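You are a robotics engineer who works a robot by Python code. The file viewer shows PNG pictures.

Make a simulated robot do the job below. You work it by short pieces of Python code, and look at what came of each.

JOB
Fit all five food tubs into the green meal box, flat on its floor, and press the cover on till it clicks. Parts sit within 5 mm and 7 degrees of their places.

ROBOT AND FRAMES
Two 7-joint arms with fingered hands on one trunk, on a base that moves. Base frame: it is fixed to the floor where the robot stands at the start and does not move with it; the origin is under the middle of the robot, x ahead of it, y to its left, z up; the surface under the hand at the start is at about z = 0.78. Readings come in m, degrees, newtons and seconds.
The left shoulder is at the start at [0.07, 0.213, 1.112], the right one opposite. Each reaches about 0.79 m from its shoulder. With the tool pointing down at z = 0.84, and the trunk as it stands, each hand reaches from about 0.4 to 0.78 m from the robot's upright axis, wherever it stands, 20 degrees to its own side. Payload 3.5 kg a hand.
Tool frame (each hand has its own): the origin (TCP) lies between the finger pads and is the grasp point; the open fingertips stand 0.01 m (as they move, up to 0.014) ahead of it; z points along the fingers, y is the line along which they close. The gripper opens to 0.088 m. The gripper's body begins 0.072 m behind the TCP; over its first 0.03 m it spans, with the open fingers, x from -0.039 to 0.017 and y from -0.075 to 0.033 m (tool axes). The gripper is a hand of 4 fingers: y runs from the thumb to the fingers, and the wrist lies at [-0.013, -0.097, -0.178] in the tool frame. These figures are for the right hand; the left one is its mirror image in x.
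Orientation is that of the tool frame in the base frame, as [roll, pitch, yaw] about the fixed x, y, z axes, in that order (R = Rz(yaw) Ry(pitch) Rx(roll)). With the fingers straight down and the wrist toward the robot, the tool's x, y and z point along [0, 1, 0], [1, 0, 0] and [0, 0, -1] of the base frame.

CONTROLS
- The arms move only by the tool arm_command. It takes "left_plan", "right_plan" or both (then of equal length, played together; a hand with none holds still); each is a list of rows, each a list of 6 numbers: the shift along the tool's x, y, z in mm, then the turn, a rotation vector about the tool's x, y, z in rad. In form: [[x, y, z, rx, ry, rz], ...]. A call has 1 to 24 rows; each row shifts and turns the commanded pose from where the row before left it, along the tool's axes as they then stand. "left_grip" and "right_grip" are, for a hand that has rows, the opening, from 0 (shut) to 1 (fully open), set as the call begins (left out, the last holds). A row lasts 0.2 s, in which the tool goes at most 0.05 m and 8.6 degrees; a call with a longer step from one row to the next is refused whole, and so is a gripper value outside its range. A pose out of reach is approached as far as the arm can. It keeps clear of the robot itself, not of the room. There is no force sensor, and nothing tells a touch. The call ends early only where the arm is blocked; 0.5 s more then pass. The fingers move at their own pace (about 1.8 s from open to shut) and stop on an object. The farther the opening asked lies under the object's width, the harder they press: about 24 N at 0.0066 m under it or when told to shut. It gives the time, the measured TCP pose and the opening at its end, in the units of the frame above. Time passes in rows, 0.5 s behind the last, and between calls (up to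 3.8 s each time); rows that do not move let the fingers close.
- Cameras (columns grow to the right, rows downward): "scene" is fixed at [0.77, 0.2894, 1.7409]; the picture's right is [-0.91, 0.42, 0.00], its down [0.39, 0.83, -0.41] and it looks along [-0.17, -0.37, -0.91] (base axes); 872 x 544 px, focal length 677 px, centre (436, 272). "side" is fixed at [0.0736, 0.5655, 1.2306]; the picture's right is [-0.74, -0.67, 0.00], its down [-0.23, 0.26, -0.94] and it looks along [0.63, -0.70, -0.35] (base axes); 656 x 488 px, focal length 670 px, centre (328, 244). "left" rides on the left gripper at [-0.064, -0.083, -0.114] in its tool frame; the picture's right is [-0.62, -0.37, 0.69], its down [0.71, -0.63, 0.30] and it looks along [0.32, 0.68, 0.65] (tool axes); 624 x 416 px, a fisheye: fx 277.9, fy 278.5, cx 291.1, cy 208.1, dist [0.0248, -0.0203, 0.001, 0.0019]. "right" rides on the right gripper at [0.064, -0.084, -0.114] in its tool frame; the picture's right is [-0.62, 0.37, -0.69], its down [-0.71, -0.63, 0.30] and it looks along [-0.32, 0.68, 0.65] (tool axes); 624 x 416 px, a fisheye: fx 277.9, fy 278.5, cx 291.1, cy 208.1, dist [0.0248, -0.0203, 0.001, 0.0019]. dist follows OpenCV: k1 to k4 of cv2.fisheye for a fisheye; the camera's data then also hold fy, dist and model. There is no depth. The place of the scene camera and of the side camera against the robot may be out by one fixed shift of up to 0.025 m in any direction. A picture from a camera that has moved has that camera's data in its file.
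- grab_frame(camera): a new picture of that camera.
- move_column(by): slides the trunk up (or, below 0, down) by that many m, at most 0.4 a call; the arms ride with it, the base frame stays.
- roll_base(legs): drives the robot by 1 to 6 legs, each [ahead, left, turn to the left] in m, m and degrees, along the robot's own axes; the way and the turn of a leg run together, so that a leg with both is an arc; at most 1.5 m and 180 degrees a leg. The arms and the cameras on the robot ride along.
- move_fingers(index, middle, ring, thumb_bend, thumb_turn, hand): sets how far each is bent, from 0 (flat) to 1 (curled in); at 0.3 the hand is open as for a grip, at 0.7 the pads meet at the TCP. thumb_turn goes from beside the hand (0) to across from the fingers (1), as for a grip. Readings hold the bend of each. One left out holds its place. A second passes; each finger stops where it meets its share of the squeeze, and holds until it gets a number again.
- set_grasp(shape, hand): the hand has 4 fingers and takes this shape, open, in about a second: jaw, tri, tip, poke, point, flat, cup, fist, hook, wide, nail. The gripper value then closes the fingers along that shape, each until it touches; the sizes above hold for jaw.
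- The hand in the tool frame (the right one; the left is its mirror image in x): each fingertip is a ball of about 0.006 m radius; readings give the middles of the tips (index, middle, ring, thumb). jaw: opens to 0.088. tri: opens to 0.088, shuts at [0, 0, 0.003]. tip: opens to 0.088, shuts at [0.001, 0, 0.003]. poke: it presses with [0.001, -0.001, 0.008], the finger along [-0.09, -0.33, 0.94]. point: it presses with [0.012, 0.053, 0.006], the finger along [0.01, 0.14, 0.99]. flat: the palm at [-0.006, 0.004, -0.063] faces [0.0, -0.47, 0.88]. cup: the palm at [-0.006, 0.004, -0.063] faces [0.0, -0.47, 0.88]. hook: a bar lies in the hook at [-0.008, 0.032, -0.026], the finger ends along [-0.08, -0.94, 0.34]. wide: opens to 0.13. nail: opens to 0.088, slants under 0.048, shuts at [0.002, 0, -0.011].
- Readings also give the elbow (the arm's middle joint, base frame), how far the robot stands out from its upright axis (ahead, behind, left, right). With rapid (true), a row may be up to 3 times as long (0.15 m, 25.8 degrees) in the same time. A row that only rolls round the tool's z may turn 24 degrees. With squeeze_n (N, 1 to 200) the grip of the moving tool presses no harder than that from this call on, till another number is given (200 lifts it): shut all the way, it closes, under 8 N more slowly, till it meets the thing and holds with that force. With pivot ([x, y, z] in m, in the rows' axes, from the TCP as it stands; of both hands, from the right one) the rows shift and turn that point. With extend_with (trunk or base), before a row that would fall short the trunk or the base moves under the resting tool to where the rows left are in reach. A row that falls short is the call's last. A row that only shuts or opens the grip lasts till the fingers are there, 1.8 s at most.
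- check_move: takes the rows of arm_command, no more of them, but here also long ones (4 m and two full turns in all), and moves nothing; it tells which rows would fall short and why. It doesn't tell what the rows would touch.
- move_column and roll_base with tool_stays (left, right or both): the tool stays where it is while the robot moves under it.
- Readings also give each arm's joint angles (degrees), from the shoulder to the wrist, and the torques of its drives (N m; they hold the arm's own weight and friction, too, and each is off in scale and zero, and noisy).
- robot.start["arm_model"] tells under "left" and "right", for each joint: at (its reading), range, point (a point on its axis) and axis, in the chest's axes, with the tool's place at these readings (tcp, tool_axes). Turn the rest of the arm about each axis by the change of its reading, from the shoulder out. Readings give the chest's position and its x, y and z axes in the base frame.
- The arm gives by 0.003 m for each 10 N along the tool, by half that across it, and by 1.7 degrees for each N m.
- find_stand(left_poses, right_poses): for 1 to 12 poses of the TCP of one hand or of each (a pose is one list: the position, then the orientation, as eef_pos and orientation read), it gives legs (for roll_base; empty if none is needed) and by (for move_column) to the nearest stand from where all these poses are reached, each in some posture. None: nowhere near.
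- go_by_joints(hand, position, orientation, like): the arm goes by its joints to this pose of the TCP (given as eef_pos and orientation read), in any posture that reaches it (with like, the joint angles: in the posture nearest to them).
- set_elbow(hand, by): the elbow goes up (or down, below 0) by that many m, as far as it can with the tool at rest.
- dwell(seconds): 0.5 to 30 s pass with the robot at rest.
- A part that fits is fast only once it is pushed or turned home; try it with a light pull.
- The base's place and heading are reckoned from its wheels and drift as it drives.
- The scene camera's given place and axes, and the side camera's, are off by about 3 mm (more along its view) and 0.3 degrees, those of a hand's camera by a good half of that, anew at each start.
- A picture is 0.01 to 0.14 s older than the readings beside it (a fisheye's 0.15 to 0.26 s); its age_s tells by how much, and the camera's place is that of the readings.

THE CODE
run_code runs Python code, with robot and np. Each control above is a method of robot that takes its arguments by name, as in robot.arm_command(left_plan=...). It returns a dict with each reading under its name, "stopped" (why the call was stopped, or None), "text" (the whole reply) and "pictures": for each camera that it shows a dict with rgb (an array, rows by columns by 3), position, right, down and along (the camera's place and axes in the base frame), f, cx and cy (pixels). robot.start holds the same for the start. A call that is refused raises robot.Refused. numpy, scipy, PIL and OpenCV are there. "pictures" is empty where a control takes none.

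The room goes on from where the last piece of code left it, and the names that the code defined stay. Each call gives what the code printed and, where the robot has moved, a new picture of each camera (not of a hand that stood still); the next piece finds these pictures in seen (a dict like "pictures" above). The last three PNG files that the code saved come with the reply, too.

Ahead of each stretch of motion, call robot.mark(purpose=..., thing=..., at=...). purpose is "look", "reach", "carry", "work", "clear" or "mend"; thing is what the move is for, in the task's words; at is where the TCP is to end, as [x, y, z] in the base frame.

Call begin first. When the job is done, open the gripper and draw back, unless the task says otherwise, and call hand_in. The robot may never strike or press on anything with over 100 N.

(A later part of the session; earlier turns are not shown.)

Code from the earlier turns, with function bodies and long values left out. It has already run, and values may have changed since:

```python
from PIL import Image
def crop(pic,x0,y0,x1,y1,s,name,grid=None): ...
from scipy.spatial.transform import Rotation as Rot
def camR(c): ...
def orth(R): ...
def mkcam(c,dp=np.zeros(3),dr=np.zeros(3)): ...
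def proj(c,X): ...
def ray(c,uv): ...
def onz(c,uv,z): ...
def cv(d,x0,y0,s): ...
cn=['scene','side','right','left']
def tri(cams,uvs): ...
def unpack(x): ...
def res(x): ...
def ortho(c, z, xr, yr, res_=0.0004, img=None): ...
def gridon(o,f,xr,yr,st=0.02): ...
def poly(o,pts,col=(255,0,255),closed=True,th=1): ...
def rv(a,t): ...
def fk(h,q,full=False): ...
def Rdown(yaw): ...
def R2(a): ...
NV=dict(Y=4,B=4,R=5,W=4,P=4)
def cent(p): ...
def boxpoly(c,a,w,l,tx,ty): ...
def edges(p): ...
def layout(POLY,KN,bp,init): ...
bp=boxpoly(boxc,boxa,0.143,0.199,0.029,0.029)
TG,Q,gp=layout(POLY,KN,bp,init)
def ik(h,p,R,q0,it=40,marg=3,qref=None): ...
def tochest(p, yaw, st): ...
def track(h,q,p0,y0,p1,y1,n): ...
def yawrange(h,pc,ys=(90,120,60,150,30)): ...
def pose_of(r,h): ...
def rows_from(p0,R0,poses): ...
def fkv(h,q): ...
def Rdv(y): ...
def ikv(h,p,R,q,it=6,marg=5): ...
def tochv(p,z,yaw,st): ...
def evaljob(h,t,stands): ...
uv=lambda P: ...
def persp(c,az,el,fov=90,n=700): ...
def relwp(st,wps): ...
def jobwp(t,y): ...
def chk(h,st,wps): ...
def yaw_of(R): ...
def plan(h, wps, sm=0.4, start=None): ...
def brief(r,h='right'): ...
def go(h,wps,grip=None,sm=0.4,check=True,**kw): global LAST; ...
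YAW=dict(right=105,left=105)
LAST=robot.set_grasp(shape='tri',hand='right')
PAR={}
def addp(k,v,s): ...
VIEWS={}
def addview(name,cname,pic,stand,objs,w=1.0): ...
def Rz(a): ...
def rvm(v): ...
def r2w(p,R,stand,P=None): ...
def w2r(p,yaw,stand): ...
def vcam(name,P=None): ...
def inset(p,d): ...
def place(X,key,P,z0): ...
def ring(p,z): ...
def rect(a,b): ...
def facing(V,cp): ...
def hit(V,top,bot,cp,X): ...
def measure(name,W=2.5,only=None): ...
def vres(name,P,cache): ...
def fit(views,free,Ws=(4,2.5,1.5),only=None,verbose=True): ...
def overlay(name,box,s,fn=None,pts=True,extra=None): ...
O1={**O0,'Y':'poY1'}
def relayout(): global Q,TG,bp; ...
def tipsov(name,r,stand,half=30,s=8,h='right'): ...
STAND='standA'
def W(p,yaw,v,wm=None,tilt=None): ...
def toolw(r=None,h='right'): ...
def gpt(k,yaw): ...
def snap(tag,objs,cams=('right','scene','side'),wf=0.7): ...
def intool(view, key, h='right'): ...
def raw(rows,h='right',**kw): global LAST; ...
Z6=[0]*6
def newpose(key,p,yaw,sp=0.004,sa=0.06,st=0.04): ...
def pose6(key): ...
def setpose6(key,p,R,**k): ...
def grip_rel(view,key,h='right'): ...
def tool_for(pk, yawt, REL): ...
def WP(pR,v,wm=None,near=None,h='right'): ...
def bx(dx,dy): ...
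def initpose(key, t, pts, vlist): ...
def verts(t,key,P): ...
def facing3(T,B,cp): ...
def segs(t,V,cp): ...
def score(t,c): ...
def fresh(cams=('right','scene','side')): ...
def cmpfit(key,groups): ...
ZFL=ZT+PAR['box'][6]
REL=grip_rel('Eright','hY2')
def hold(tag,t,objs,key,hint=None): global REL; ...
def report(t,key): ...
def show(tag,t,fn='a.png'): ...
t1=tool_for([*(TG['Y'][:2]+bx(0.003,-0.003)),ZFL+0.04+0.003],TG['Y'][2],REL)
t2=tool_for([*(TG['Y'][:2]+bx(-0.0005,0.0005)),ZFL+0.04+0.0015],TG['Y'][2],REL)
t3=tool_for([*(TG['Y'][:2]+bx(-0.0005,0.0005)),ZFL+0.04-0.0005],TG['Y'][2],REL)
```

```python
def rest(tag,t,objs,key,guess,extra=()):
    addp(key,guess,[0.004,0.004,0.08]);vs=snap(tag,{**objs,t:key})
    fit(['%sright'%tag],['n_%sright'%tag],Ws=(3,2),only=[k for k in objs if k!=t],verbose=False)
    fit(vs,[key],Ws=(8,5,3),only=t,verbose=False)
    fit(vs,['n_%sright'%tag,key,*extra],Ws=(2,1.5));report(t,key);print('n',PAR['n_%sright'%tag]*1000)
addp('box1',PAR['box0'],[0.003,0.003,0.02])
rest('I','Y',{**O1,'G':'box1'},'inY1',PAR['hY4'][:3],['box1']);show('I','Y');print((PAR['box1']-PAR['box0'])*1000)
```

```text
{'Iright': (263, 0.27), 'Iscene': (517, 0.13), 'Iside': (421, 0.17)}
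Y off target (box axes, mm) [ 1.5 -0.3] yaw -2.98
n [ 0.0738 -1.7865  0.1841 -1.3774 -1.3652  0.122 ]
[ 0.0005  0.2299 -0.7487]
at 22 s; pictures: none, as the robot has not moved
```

View /workdir/runs/start0/a.png

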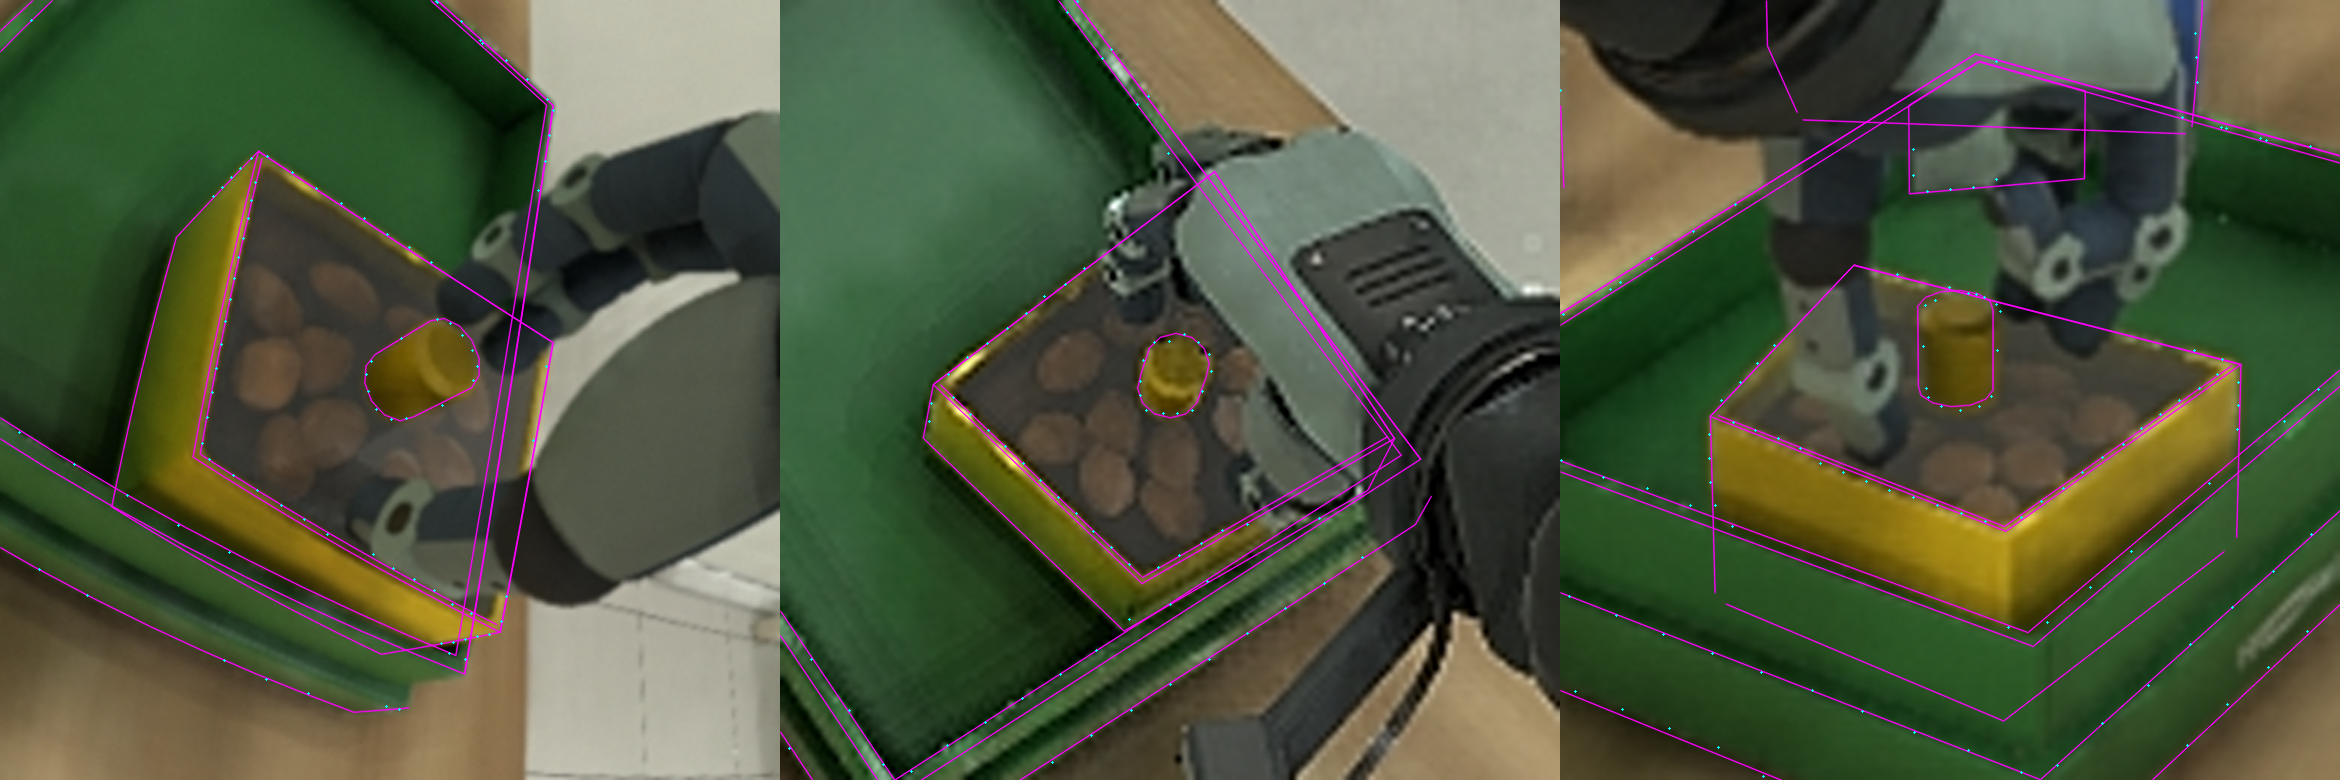

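```python
ZGI=ZFL+0.0535
g=gpt(PAR['inY1'],-2)
robot.mark(purpose='mend',thing='yellow food tub',at=[*map(float,g),float(ZGI)])
r=go('right',[W([*g,ZGI],-2,0.02)],sm=0.5)
r=raw([Z6,Z6,Z6],right_grip=0.07,squeeze_n=12)
```

```text
t 23.1 stopped None pos [0.5137, 0.0638, 0.8559] [180.0, -0.2, -1.6] w 0.0323 
 tips [[0.0076, 0.0196, 0.0033], [-0.0073, 0.0206, 0.0029], [-0.0212, -0.0063, -0.0464], [-0.0001, -0.0222, 0.0029]] 
 q [124.7, 3.2, 21.3, 100.2, 62.7, -29.8, 87.3] tau [10.98, -0.05, 0.83, -2.04, 0.15, 0.13, 0.04] elbow [0.3764, 0.0889, 1.2599] chest [0.0055, 0.2204, 1.1121]
t 24.2 stopped None pos [0.5146, 0.0623, 0.8542] [179.7, -0.2, -1.6] w 0.0158 
 tips [[0.0066, 0.0113, 0.0032], [-0.0081, 0.0105, 0.0023], [-0.021, -0.0054, -0.0526], [0.0008, -0.0087, 0.0006]] 
 q [124.5, 2.9, 21.2, 100.1, 62.9, -29.8, 87.5] tau [12.5, 0.43, 1.06, -1.52, 0.4, -0.38, -0.09] elbow [0.377, 0.0949, 1.2583] chest [0.0082, 0.2208, 1.1124]
at 24 s; pictures: scene, right, side
```

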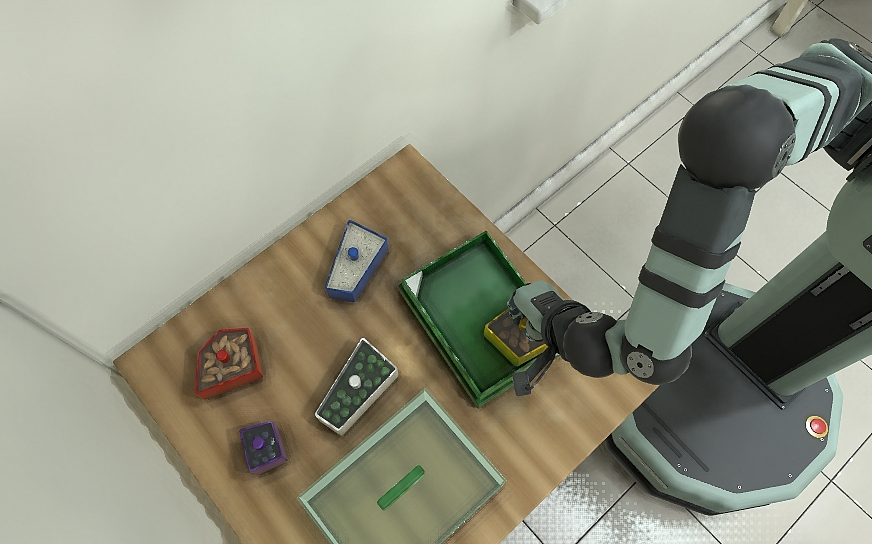

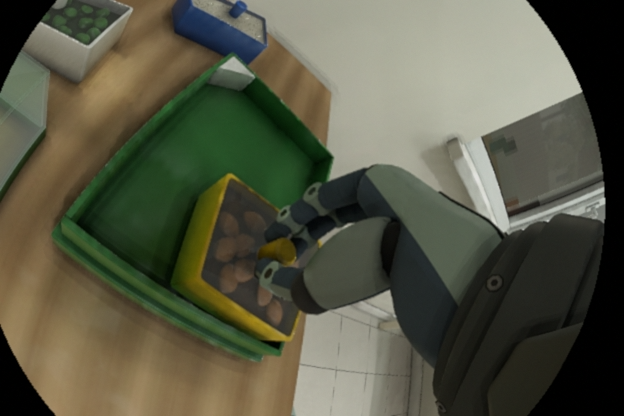

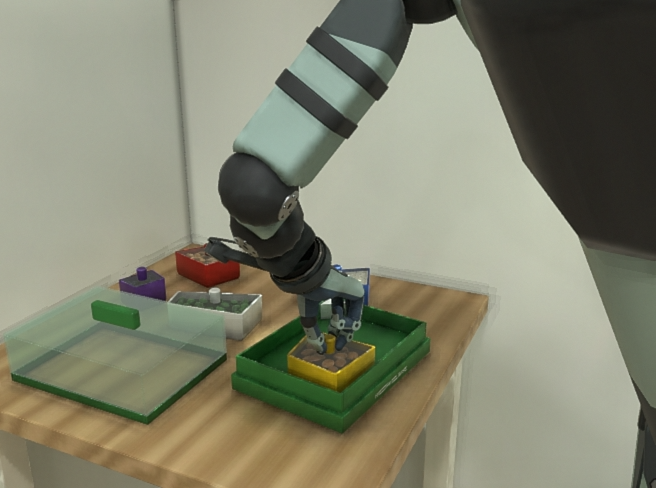

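```python
def grabbed(tag,t,objs,key,prev,z):
    global REL
    newpose(key,[*PAR[prev][:2],z],PAR[prev][2]);vs=snap(tag,{**objs,t:key})
    fit(['%sright'%tag],['n_%sright'%tag],Ws=(3,2),only=[k for k in objs if k!=t],verbose=False)
    fit(vs,[key],Ws=(6,3),only=t,verbose=False)
    fit(vs,['n_%sright'%tag,key],Ws=(2,1.5));REL=grip_rel(tag+'right',key)
    report(t,key);print('n',PAR['n_%sright'%tag]*1000,'rel',REL[0]*1000)
grabbed('J','Y',O1,'hY5','inY1',ZFL);print(LAST['right_bend'])
Image.fromarray(np.hstack([crop(seen['right'],220,190,340,310,5,None),tipsov('Jright',LAST,'standA',60,5),tipsov('Jside',LAST,'standA',30,10)])).save('b.png')
```

```text
{'Jright': (224, 0.29), 'Jscene': (503, 0.14), 'Jside': (430, 0.16)}
Y off target (box axes, mm) [ 3.4 -3.1] yaw -3.8 above floor 0.4 tilt [-0.01 -0.21]
n [ 1.278  -1.0545  0.0375 -1.9549 -3.6247  0.4534] rel [-1.1462  1.3172 10.3248]
[0.66, 0.67, 1.0, 0.63, 1.0]
at 24 s; pictures: b.png
```

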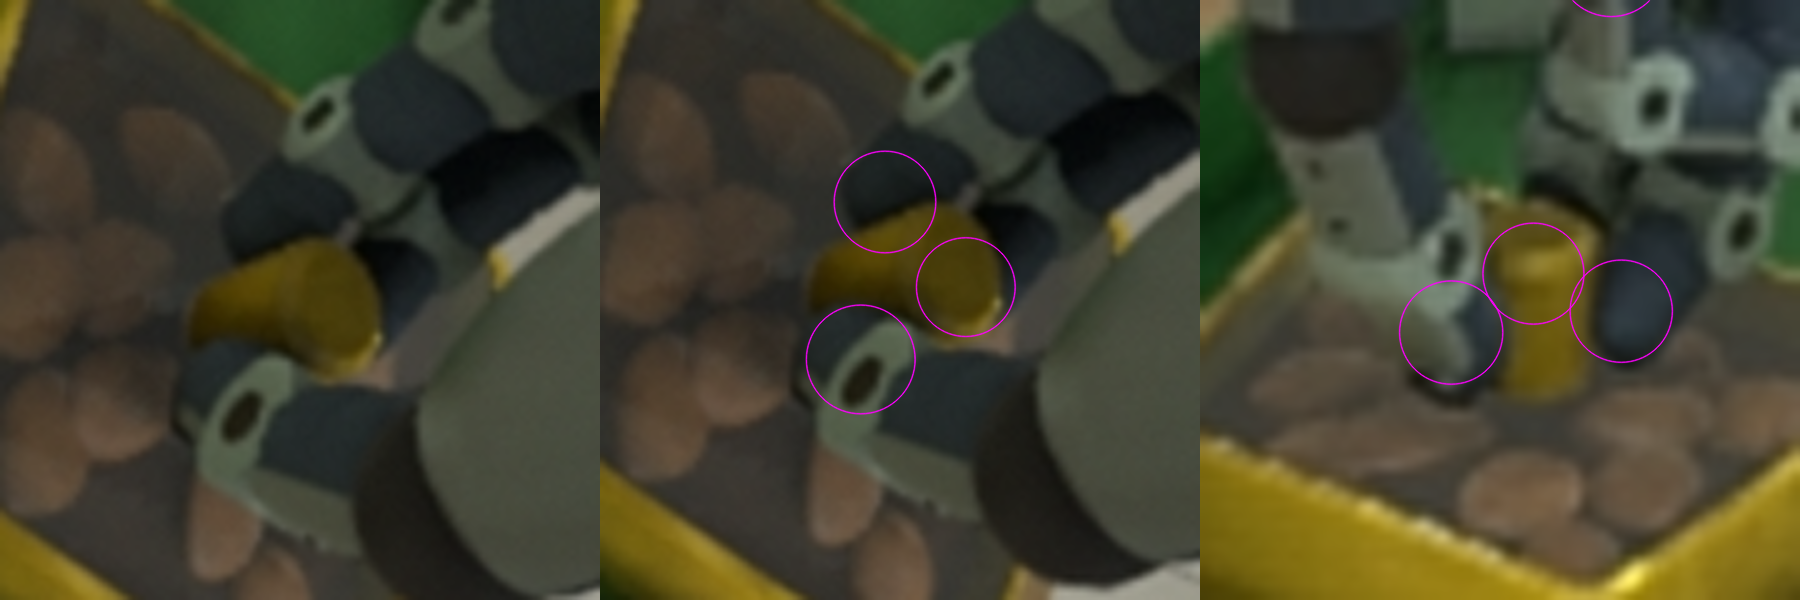

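```python
t1=tool_for([*(TG['Y'][:2]+bx(0.002,-0.002)),ZFL+0.04+0.002],TG['Y'][2],REL)
t2=tool_for([*(TG['Y'][:2]+bx(-0.001,0.001)),ZFL+0.04+0.0015],TG['Y'][2],REL)
t3=tool_for([*(TG['Y'][:2]+bx(-0.001,0.001)),ZFL+0.04],TG['Y'][2],REL)
robot.mark(purpose='carry',thing='yellow food tub',at=[*map(float,t3[0])])
r=go('right',[WP(t1,0.012,10),WP(t2,0.012),WP(t3,0.01)],sm=0.25)
```

```text
t 25.6 stopped None pos [0.5114, 0.0643, 0.8558] [179.3, -0.3, 1.7] w 0.0114 
 tips [[0.0083, 0.0111, 0.003], [-0.007, 0.0095, 0.0015], [-0.0212, -0.004, -0.0554], [0.002, -0.0086, 0.0011]] 
 q [125.4, 2.6, 21.6, 102.6, 62.4, -27.4, 86.9] tau [9.96, 0.74, 1.52, -0.99, -0.4, -0.38, -0.09] elbow [0.3759, 0.0951, 1.2615] chest [0.008, 0.2207, 1.1125]
at 26 s; pictures: scene, right, side
```

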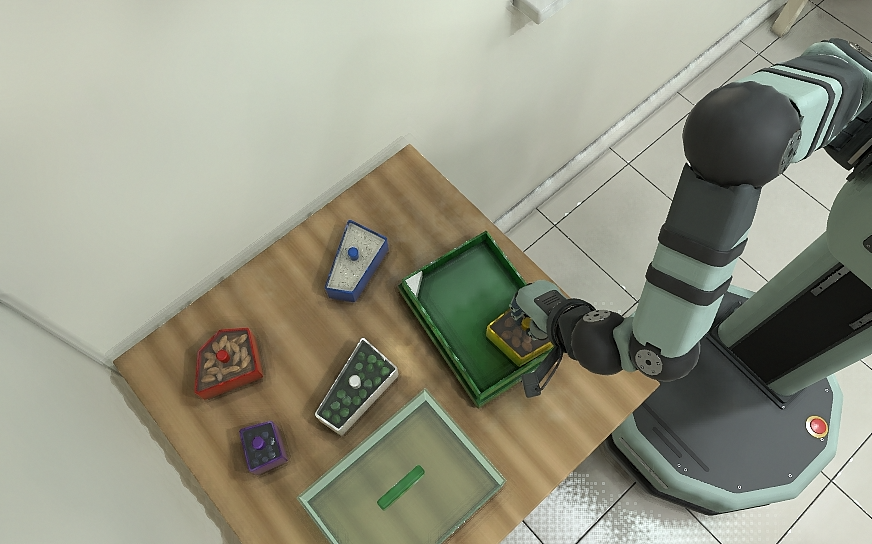

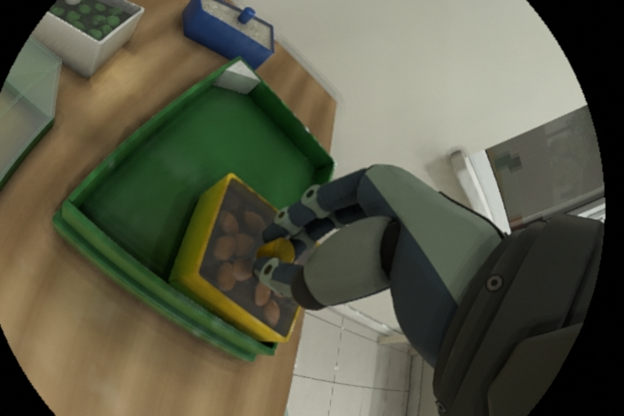

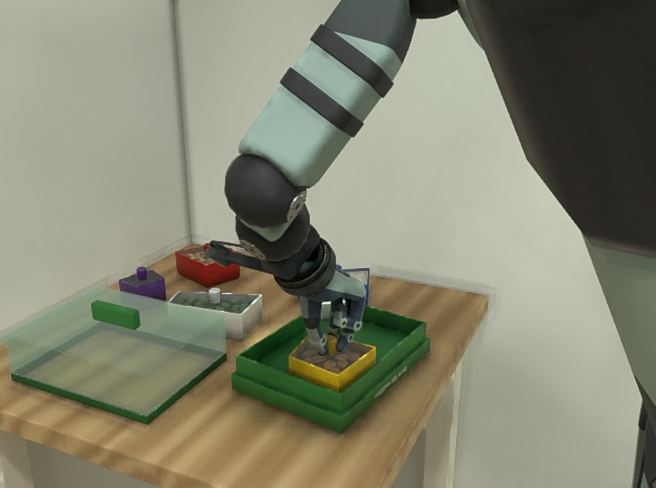

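```python
hold('K','Y',O1,'hY6');show('K','Y')
```

```text
{'Kright': (251, 0.26), 'Kscene': (511, 0.14), 'Kside': (425, 0.15)}
Y off target (box axes, mm) [ 1.2 -2.5] yaw -2.68 above floor 0.1 tilt [-0.19 -0.34]
n [-0.0115 -1.2629  0.0086 -0.8607 -0.8849  0.492 ] rel [ 1.2335  2.7787 12.3646]
at 26 s; pictures: none, as the robot has not moved
```

```python
p,R=toolw()
r=go('right',[WP((p+[0,0,0.007],Rz(np.radians(1.5))@R),0.02)],sm=0.25)
```

```text
t 26.6 stopped None pos [0.5108, 0.0648, 0.8574] [179.7, 0.3, 3.6] w 0.0115 
 tips [[0.0083, 0.0111, 0.003], [-0.007, 0.0103, 0.0027], [-0.0212, -0.004, -0.0554], [0.0013, -0.0089, 0.0008]] 
 q [126.3, 2.7, 21.7, 103.7, 61.9, -27.0, 85.6] tau [14.38, 0.21, 0.81, -2.12, 1.07, 0.0, -0.01] elbow [0.3734, 0.0935, 1.2665] chest [0.0086, 0.2205, 1.1123]
at 27 s; pictures: scene, side
```

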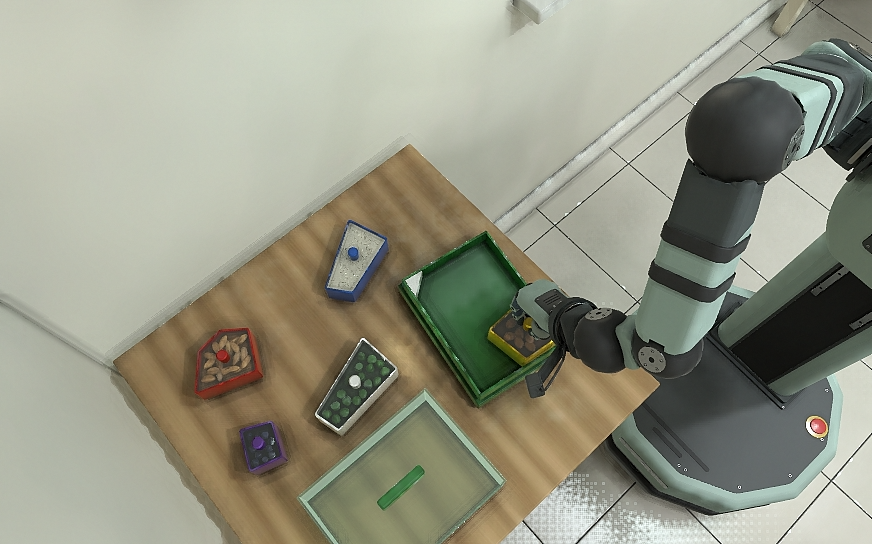

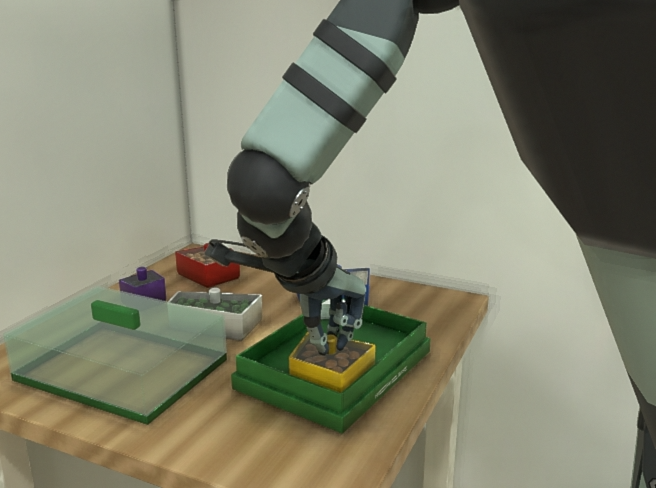

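```python
hold('L','Y',O1,'hY7');show('L','Y')
```

```text
{'Lright': (252, 0.33), 'Lscene': (511, 0.14), 'Lside': (423, 0.17)}
Y off target (box axes, mm) [-0.7 -0.3] yaw -0.35 above floor 2.2 tilt [0.31 0.68]
n [ 1.5749 -1.1933  0.0684 -0.7499 -5.6525 -2.7305] rel [-2.0665  1.609  11.5511]
at 27 s; pictures: none, as the robot has not moved
```

```python
_snap=snap
def snap(tag,objs,cams=('right','scene','side'),wf=0.7):
    fresh(cams);return _snap(tag,objs,cams,wf)
hold('L','Y',O1,'hY7');show('L','Y')
```

```text
{'Lright': (246, 0.31), 'Lscene': (513, 0.14), 'Lside': (419, 0.17)}
Y off target (box axes, mm) [-0.6 -0.6] yaw -0.31 above floor 2.1 tilt [0.23 0.66]
n [ 1.6629 -1.4393 -0.1368 -0.936  -5.8203 -2.658 ] rel [-2.0432  1.5602 11.4592]
at 27 s; pictures: none, as the robot has not moved
```

```python
p,R=toolw()
robot.mark(purpose='carry',thing='yellow food tub',at=[*map(float,p[:2]),float(p[2]-0.003)])
r=go('right',[WP((p+[*bx(0,0.001),-0.005],R),0.02)],sm=0.2)
robot.mark(purpose='clear',thing='yellow food tub',at=[*map(float,p[:2]),0.9])
r=raw([Z6],right_grip=0.38)
p,R=toolw();g=gpt(PAR['poB0'],100)
robot.mark(purpose='reach',thing='blue food tub',at=[*map(float,g),0.8325])
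r=go('right',[W([*p[:2],0.895],3.5,0.08),W([p[0]+0.02,p[1]-0.025,0.925],12,0.12),W([*g,0.91],100,0.14),W([*g,0.866],100,0.07)])
```

```text
t 27.6 stopped None pos [0.5105, 0.0646, 0.8567] [179.7, 0.2, 3.5] w 0.0123 
 tips [[0.0074, 0.01, 0.0032], [-0.007, 0.0103, 0.0027], [-0.0212, -0.004, -0.0554], [0.0013, -0.0089, 0.0008]] 
 q [125.8, 2.6, 21.6, 103.4, 61.8, -26.7, 85.8] tau [12.56, -0.27, 0.98, -1.55, 0.45, -0.21, -0.03] elbow [0.3742, 0.0917, 1.2612] chest [0.0083, 0.2207, 1.1124]
t 29.3 stopped None pos [0.5108, 0.0668, 0.8559] [179.8, 0.1, 3.6] w 0.0365 
 tips [[0.0066, 0.0244, 0.003], [-0.0068, 0.023, 0.0029], [-0.0214, -0.0062, -0.0468], [0.0003, -0.0265, 0.0031]] 
 q [125.8, 2.6, 21.6, 103.2, 61.8, -26.8, 85.7] tau [12.18, 0.74, 0.68, -1.93, 0.55, -0.18, -0.06] elbow [0.3732, 0.0964, 1.2644] chest [0.0079, 0.2207, 1.1124]
t 34.5 stopped None pos [0.6876, -0.1571, 0.8643] [180.0, 0.1, 99.8] w 0.0318 
 tips [[0.0069, 0.0227, 0.0039], [-0.0075, 0.0217, 0.0033], [-0.0214, -0.0062, -0.0468], [-0.0002, -0.0246, 0.0027]] 
 q [127.1, 44.9, -9.4, 69.6, -7.6, -18.0, -38.3] tau [13.04, -7.16, 1.79, -4.33, -0.47, 0.32, 0.06] elbow [0.358, -0.1289, 1.2134] chest [0.0081, 0.219, 1.112]
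at 35 s; pictures: scene, right, side
```

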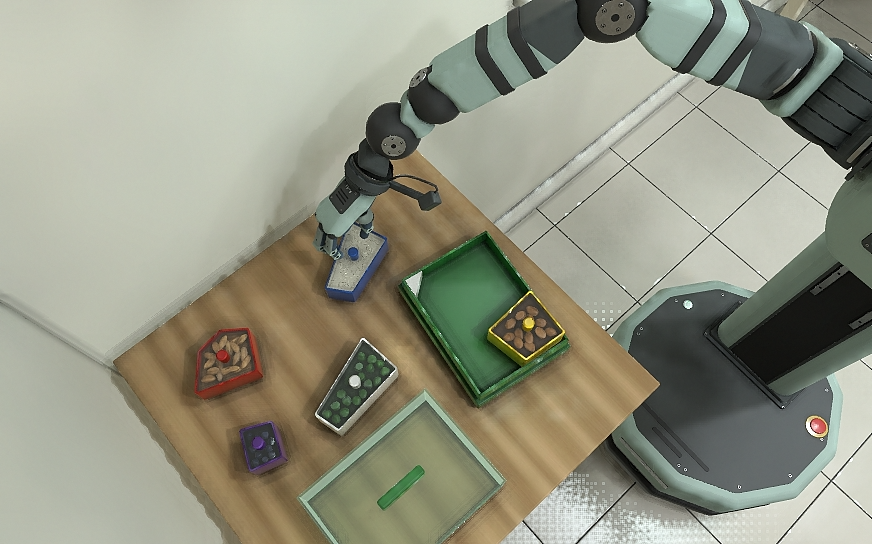

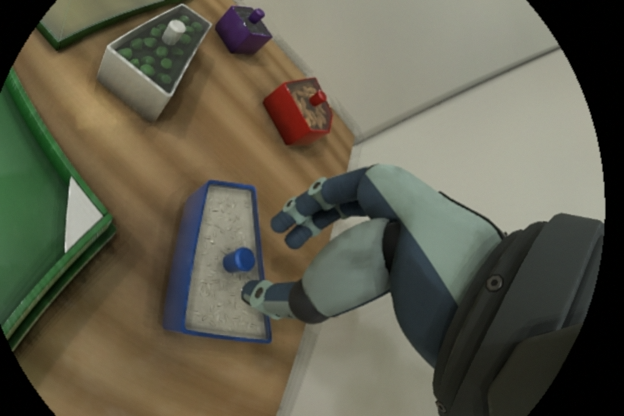

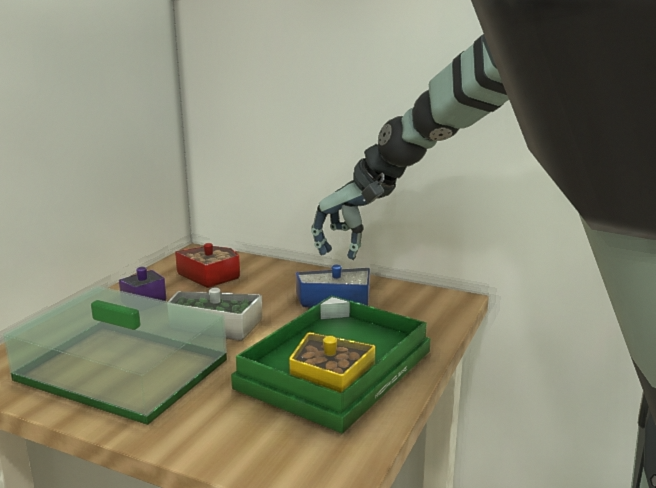

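```python
rest('M','Y',O1,'inY2',PAR['hY7'][:3]);O2={**O1,'Y':'inY2'}
def bigfit(views):
    keys={k for v in views for k in VIEWS[v]['objs'].values()}|{'n_'+v for v in views}|{VIEWS[v]['stand'] for v in views}|{'cam_'+c for c in cn}|{'shift','zt','tub','cham','box','cov'}|{'sh'+t for t in NV}
    return fit(views,sorted(keys-{'stand0'}),Ws=(1.5,1.5),verbose=False)
KEYV=['0scene','0side','0right','0left','Aright','Bright','Cright','Cscene','Cside','Eright','Escene','Eside','Iright','Iscene','Iside','Mright','Mscene','Mside']
VIEWS['Iright']['objs']['G']=VIEWS['Iscene']['objs']['G']=VIEWS['Iside']['objs']['G']='box0'
sd=bigfit(KEYV)
for k in ['cam_right','standA','zt','tub','cham','box0','box','poB0','n_Mright']: print(k,PAR[k]*1000)
relayout();report('Y','inY2')
pt,Rt=intool('Mright',0);print('tool by camera',pt,'by reading',toolw()[0],'knob in tool',Rt.T@(verts('B','poB0',PAR)['kt'].mean(0)-pt))
show('M','B');show('M','Y','b.png')
```

```text
{'Mright': (332, 0.31), 'Mscene': (547, 0.13), 'Mside': (515, 0.15)}
Y off target (box axes, mm) [ 0.2 -1.2] yaw 2.83
n [ 0.913  -1.227  -0.9019 -2.4387 -0.8108  0.918 ]
cam_right [-1.1801  2.2822 -1.5976  2.12    1.5912  1.3795]
standA [-0.0212 -1.2744  2.5826]
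zt [779.277]
tub [41.7307  1.6417  1.1866 17.1434  7.2916]
cham [2.9301]
box0 [551.3189   6.2338 134.2654]
box [ 75.5145 103.4713   3.2621  46.5845   4.6984  22.7283  23.7814  29.7725  29.6265  46.7497]
poB0 [ 689.0706 -153.6799   -0.    ]
n_Mright [ 0.5998 -0.7226 -0.7448 -1.7762 -0.4665  0.0728]
{'Y': array([  0.5113,   0.0633, -82.252 ]), 'B': array([   0.5868,    0.0593, -118.8053]), 'R': array([ 0.5902, -0.044 , 28.5019]), 'W': array([ 0.5152, -0.0436, 74.4788]), 'P': array([   0.5522,    0.0074, -154.7144])}
[2.7384 2.6922 2.0455 2.4899 2.1765 2.2416 2.4383 1.9026 2.4021 1.8398 2.1196 2.4185 2.0652 2.1828 2.1843 2.1502] [2.0007 1.1002 2.2995 2.4167 1.9751 1.8422 1.5234 1.8085 1.9337 1.5136 1.5639 1.8012 1.8979 1.5897 1.8942 2.531  1.6796 1.272 ]
Y off target (box axes, mm) [ 0.4 -1.4] yaw 2.83
tool by camera [ 0.6892 -0.1575  0.8637] by reading [ 0.6885 -0.1566  0.8643] knob in tool [0.0039 0.0005 0.0255]
at 35 s; pictures: none, as the robot has not moved
```

```python
def gpt(k,yaw): return np.array(k[:2])-Rdown(yaw)[:2,:2]@np.array([-0.001,0.0013])
def descend(view,key,yaw,z):
    pt,Rt=intool(view,0);d=toolw()[0]-pt;g=gpt(PAR[key],yaw)+d[:2]
    return go('right',[W([*g,z+d[2]+0.016],yaw,0.05),W([*g,z+d[2]],yaw,0.04)],sm=0.3)
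r=descend('Mright','poB0',100,0.8330)
r=raw([Z6,Z6,Z6],right_grip=0.06,squeeze_n=12)
```

```text
t 35.9 stopped None pos [0.6857, -0.1509, 0.8345] [180.0, 0.0, 99.8] w 0.0318 
 tips [[0.0069, 0.0227, 0.0039], [-0.0075, 0.0217, 0.0033], [-0.0214, -0.0062, -0.0468], [-0.0002, -0.0246, 0.0027]] 
 q [122.1, 45.3, -7.4, 69.2, -9.0, -14.9, -38.1] tau [12.74, -5.05, 1.92, -3.89, -0.63, 0.32, 0.0] elbow [0.3663, -0.1267, 1.198] chest [0.0082, 0.219, 1.112]
t 37.6 stopped None pos [0.6854, -0.1511, 0.834] [180.0, 0.0, 99.8] w 0.0094 
 tips [[0.0075, 0.0086, 0.003], [-0.0092, 0.0109, 0.0029], [-0.0209, -0.0059, -0.0522], [-0.0007, -0.0111, 0.0019]] 
 q [122.1, 45.4, -7.4, 69.3, -9.0, -14.8, -38.2] tau [13.24, -5.65, 2.13, -4.18, -0.56, 0.32, -0.04] elbow [0.3613, -0.1252, 1.1966] chest [0.0083, 0.219, 1.1119]
at 38 s; pictures: scene, right, side
```

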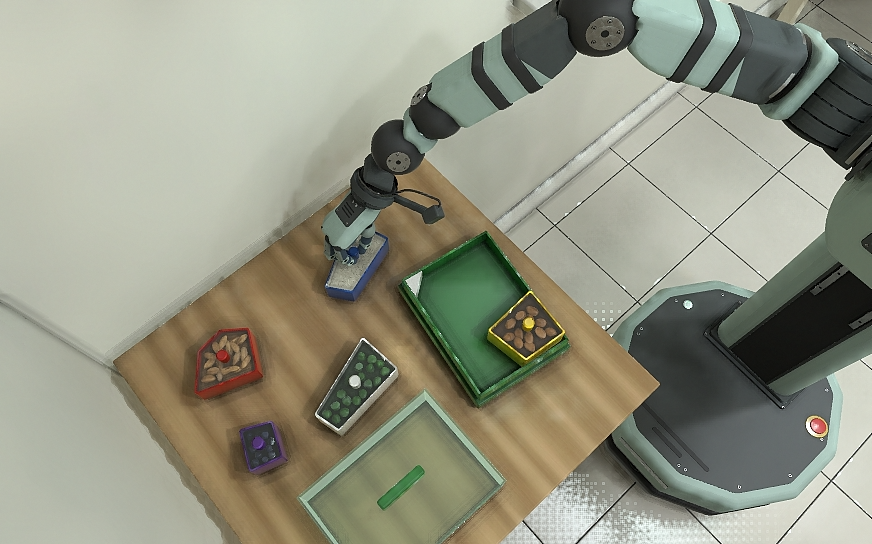

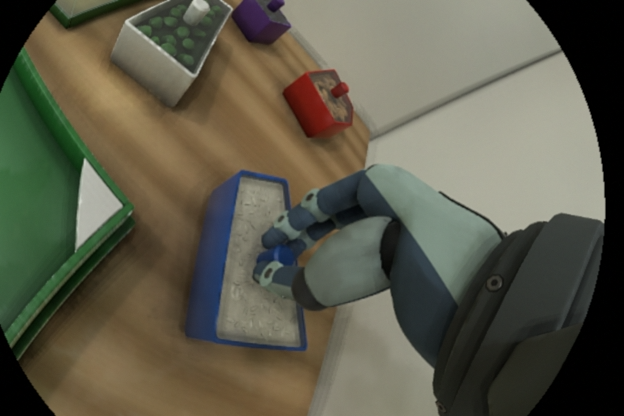

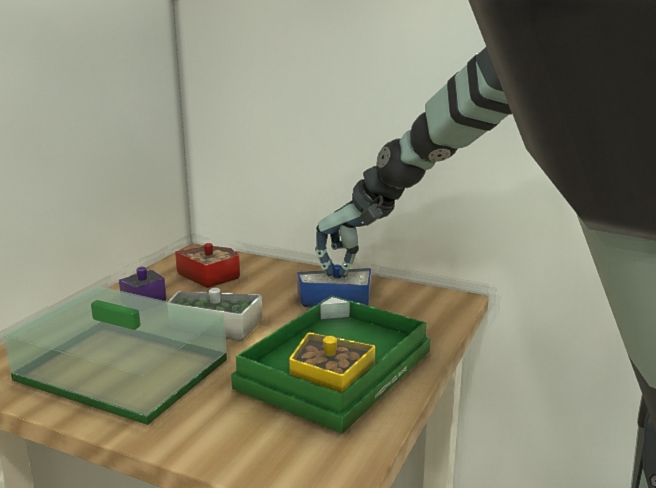

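```python
ZT=PAR['zt'][0];ZRIM=ZT+PAR['box'][3];ZFL=ZT+PAR['box'][6]
grabbed('N','B',O2,'hB1','poB0',ZT);print(PAR['hB1'],PAR['poB0'])
Image.fromarray(np.hstack([crop(seen['right'],220,190,340,310,5,None),tipsov('Nside',LAST,'standA',30,10)])).save('b.png')
```

```text
{'Nright': (275, 0.3), 'Nscene': (537, 0.14), 'Nside': (511, 0.15)}
B off target (box axes, mm) [  71.3 -225.5] yaw 118.14 above floor -23.8 tilt [ 0.61 -1.38]
n [ 0.5779  0.9914 -0.2081  0.4055 -0.6672  2.4351] rel [-5.3027 -0.4138 14.5951]
[ 0.6876 -0.1546 -0.0117  0.7792  0.0106 -0.024 ] [ 0.6891 -0.1537 -0.    ]
at 38 s; pictures: b.png
```

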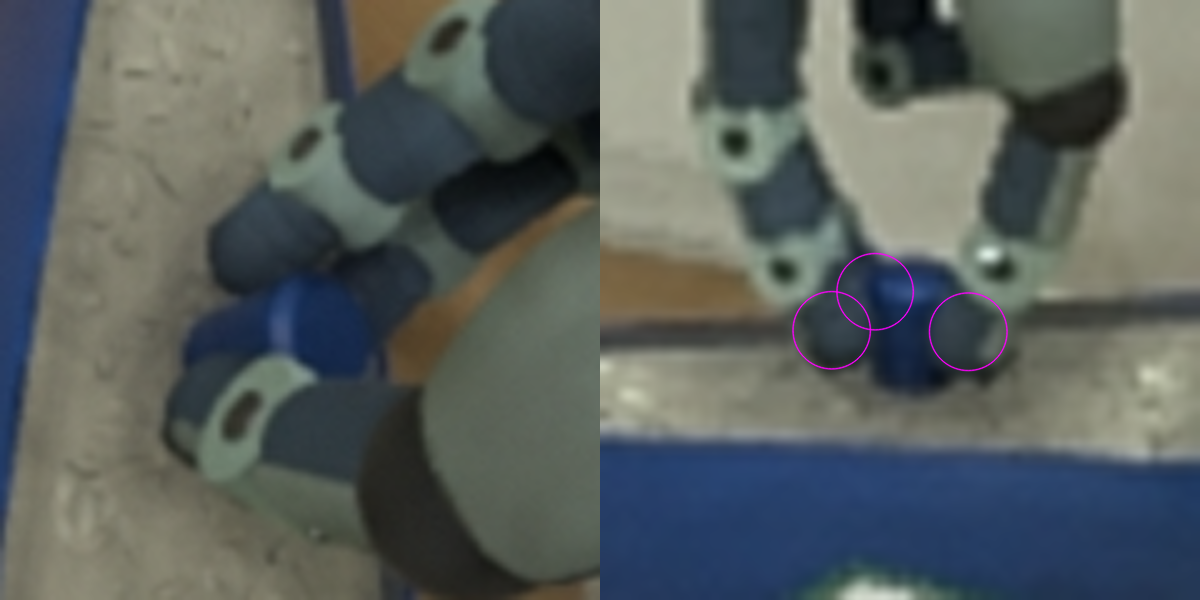

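```python
CMD={'right':[a.copy() for a in pose_of(LAST,'right')]};EH=[]
_raw=raw
def adv(h,rows):
    p,R=CMD[h]
    for r in rows: p=p+R@np.array(r[:3])/1000;R=R@rvm(np.array(r[3:],float))
    CMD[h]=[p,R];pm,Rm=pose_of(LAST,h);e=np.r_[(pm-p)*1000,np.degrees(Rot.from_matrix(Rm@R.T).as_rotvec())];EH.append(e);print(' meas-cmd',e.round(1))
def raw(rows,h='right',**kw):
    r=_raw(rows,h,**kw);adv(h,rows);return r
def go(h,wps,grip=None,sm=0.4,frm=None,**kw):
    # frm: None = reading, 'cmd' = tracked command, or a (p,R) world pose measured by camera
    st=None if frm is None else (CMD[h] if isinstance(frm,str) else (w2r(frm[0],0,STAND)[0],Rz(-PAR[STAND][2])@frm[1]))
    rows,poses=plan(h,wps,sm,st);assert len(rows)<=24,len(rows)
    t=robot.check_move(**{h+'_plan':rows})['text']
    if not t.startswith('every'): print('NOT MOVED:',t); raise RuntimeError('reach')
    if grip is not None:kw[h+'_grip']=grip
    r=raw(rows,h,**kw);YAW[h]=wps[-1][1];return r
ZTOP=ZFL+PAR['tub'][0]
tg=tool_for([*(TG['B'][:2]+bx(-0.002,-0.018)),ZTOP+0.04+0.008],TG['B'][2],REL);print(tg[0],yaw_of(tg[1]))
p,R=toolw()
robot.mark(purpose='carry',thing='blue food tub',at=[*map(float,TG['B'][:2]),0.858])
r=go('right',[W(p+[0,0,0.03],100,0.07),W(p+[-0.005,0.01,0.09],88,0.13),WP((tg[0]+[0,0,0.02],tg[1]),0.14,40,near=-20),WP(tg,0.05,near=-20)])
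```

```text
[0.5921 0.0388 0.9073] -18.049232420248682
t 43.2 stopped None pos [0.5926, 0.0377, 0.9095] [-178.6, 0.5, -17.9] w 0.0087 
 tips [[0.0063, 0.0064, 0.0039], [-0.0092, 0.0109, 0.0029], [-0.0209, -0.0035, -0.0538], [0.0003, -0.0088, 0.0013]] 
 q [118.4, -1.2, 7.0, 66.8, 70.0, -55.2, 69.4] tau [17.24, 0.32, -0.62, -3.94, 0.82, 0.15, 0.0] elbow [0.3867, 0.108, 1.2253] chest [0.0085, 0.2198, 1.112]
 meas-cmd [ 1.  -0.8  2.2  0.   0.2  0.3]
at 43 s; pictures: scene, right, side
```

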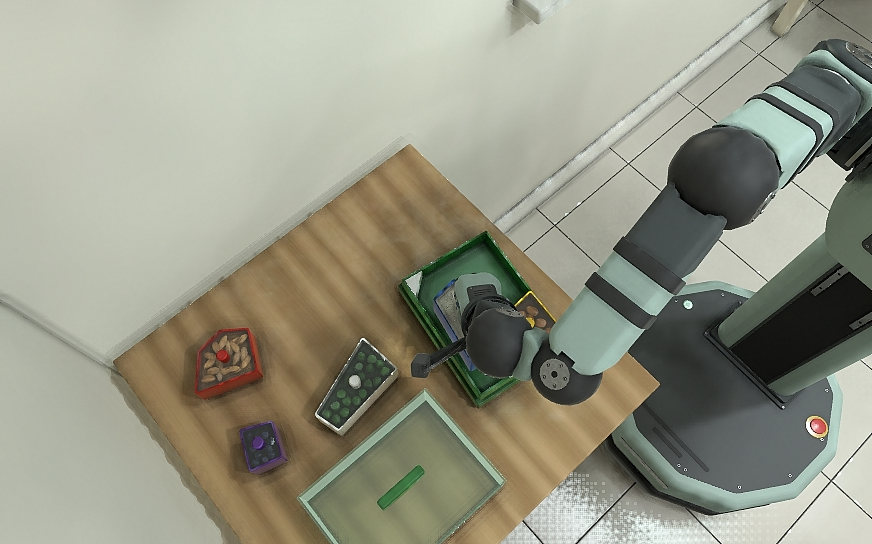

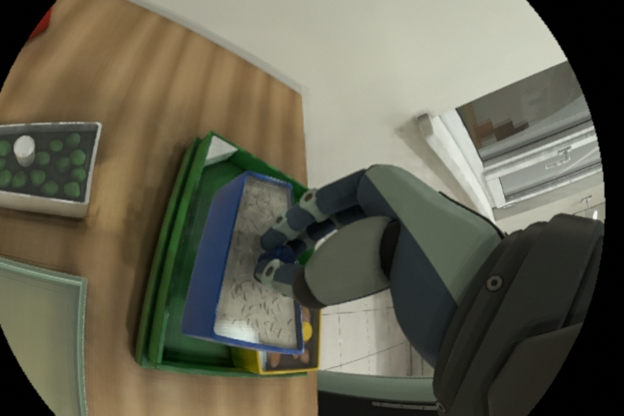

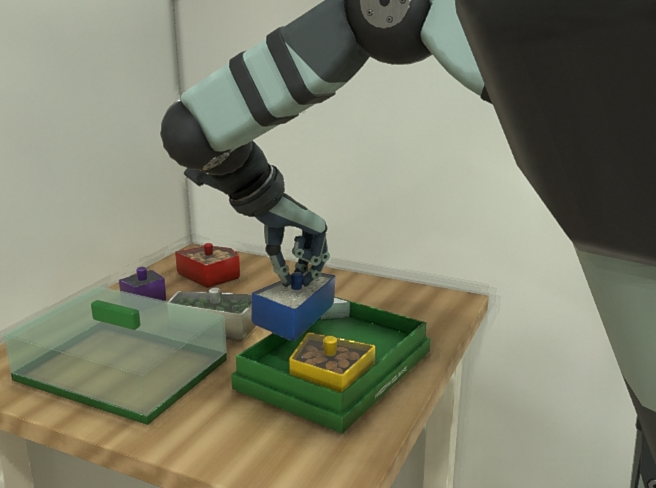

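```python
hold('O','B',O2,'hB2');show('O','B','h1.png')
```

```text
{'Oright': (238, 0.27), 'Oscene': (427, 0.13), 'Oside': (500, 0.15)}
B off target (box axes, mm) [ -0.5 -23.9] yaw -3.66 above floor 49.8 tilt [ 1.56 -1.89]
n [ 0.2268 -0.9598  0.3702 -0.7081 -1.491  -0.6901] rel [-3.2145  3.0339 16.8418]
at 43 s; pictures: none, as the robot has not moved
```

```python
def footprint(t,key): return verts(t,key,PAR)['mid'][:,:2]
def shp(t,xy,yaw): return PAR['sh'+t].reshape(-1,2)@R2(yaw).T+xy
def sep(A,B):
    n,d=edges(A);m,e=edges(B);return max((B@n.T-d).min(0).max(),(A@m.T-e).min(0).max())
def clear(t,A,objs):
    n,d=edges(bp);out={'walls':((d-A@n.T).min(0)*1000).round(1).tolist()}
    for k,key in objs.items():
        if k in NV and k!=t and key.startswith('in'): out[k]=round(sep(A,footprint(k,key))*1000,1)
    return out
for d in((-0.002,-0.018),(-0.002,-0.012),(0,0),(0.001,0.001)): print(d,clear('B',shp('B',TG['B'][:2]+bx(*d),TG['B'][2]),O2))
show('O','B','h1.png')
```

```text
(-0.002, -0.018) {'walls': [36.7, 65.0, 71.6, 19.9, 3.3], 'Y': np.float64(-6.1)}
(-0.002, -0.012) {'walls': [41.0, 71.0, 71.6, 13.9, 3.3], 'Y': np.float64(-4.6)}
(0, 0) {'walls': [48.0, 83.0, 73.6, 1.9, 1.3], 'Y': np.float64(0.3)}
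(0.001, 0.001) {'walls': [48.1, 84.0, 74.6, 0.9, 0.3], 'Y': np.float64(1.5)}
at 43 s; pictures: none, as the robot has not moved
```

```python
def camtool(tag): return intool(tag+'right',0)
t1=tool_for([*(TG['B'][:2]+bx(0.0035,0.0005)),ZTOP+0.04+0.008],TG['B'][2],REL)
t2=tool_for([*(TG['B'][:2]+bx(0.002,0.0003)),ZRIM+0.04+0.006],TG['B'][2],REL)
r=go('right',[WP(t1,0.04,15),WP(t2,0.03)],sm=0.3,frm=camtool('O'))
```

```text
t 45.2 stopped None pos [0.5903, 0.0631, 0.8882] [179.6, 1.6, -14.4] w 0.0092 
 tips [[0.007, 0.007, 0.0021], [-0.0092, 0.0109, 0.0029], [-0.0209, -0.0035, -0.0538], [0.0003, -0.0088, 0.0013]] 
 q [114.2, -5.7, 6.3, 63.7, 69.5, -56.4, 69.0] tau [17.06, 0.76, -1.27, -3.73, 0.77, 0.18, -0.01] elbow [0.3889, 0.1364, 1.2051] chest [0.0085, 0.2199, 1.112]
 meas-cmd [-1.2 -0.6  2.1  0.2 -0.1  0.2]
at 45 s; pictures: scene, right, side
```

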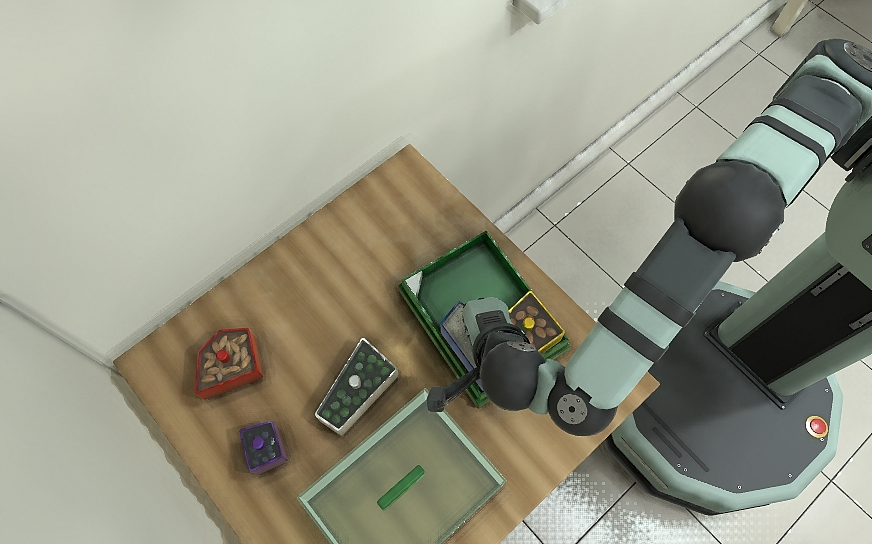

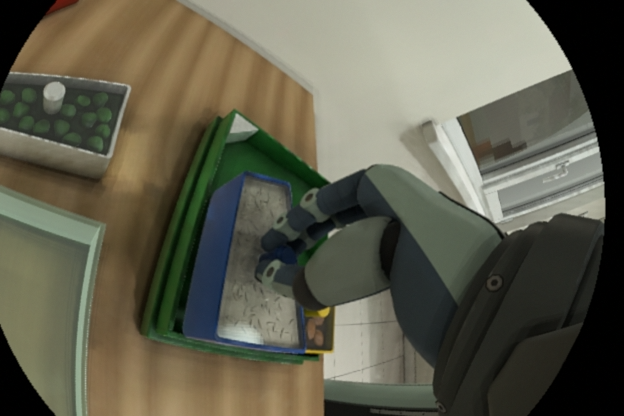

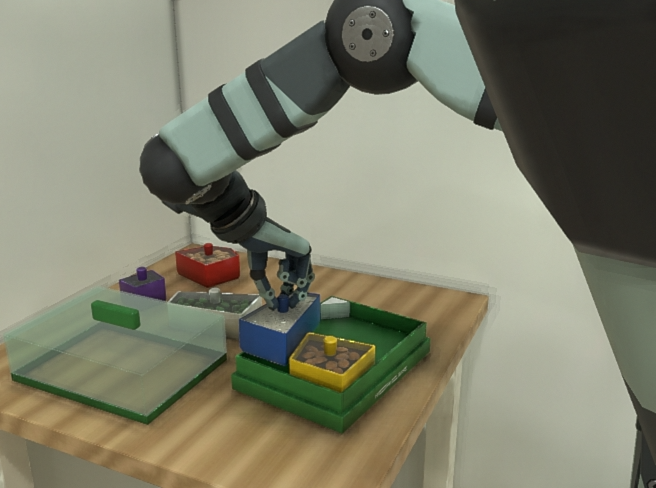

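```python
hold('P','B',O2,'hB3');show('P','B','h1.png')
def clr(t,key,objs):
    V=verts(t,key,PAR);print('bottom',clear(t,V['mid'][:,:2],objs),'top',clear(t,V['top'][:,:2],objs),'low z over rim',((V['bot'][:,2]-ZRIM)*1000).round(1))
clr('B','hB3',O2)
```

```text
{'Pright': (228, 0.3), 'Pscene': (451, 0.15), 'Pside': (507, 0.15)}
B off target (box axes, mm) [1.  1.8] yaw 1.04 above floor 29.2 tilt [ 0.85 -0.65]
n [ 1.2169 -1.8538  1.7739 -5.9249 -2.7341 -0.6655] rel [-4.1935  0.6078 18.0173]
bottom {'walls': [48.4, 85.2, 74.1, -0.3, -1.1], 'Y': np.float64(2.4)} top {'walls': [48.4, 84.6, 73.6, 0.2, -0.6], 'Y': np.float64(1.8)} low z over rim [6.5 7.4 6.1 5.4]
at 45 s; pictures: none, as the robot has not moved
```

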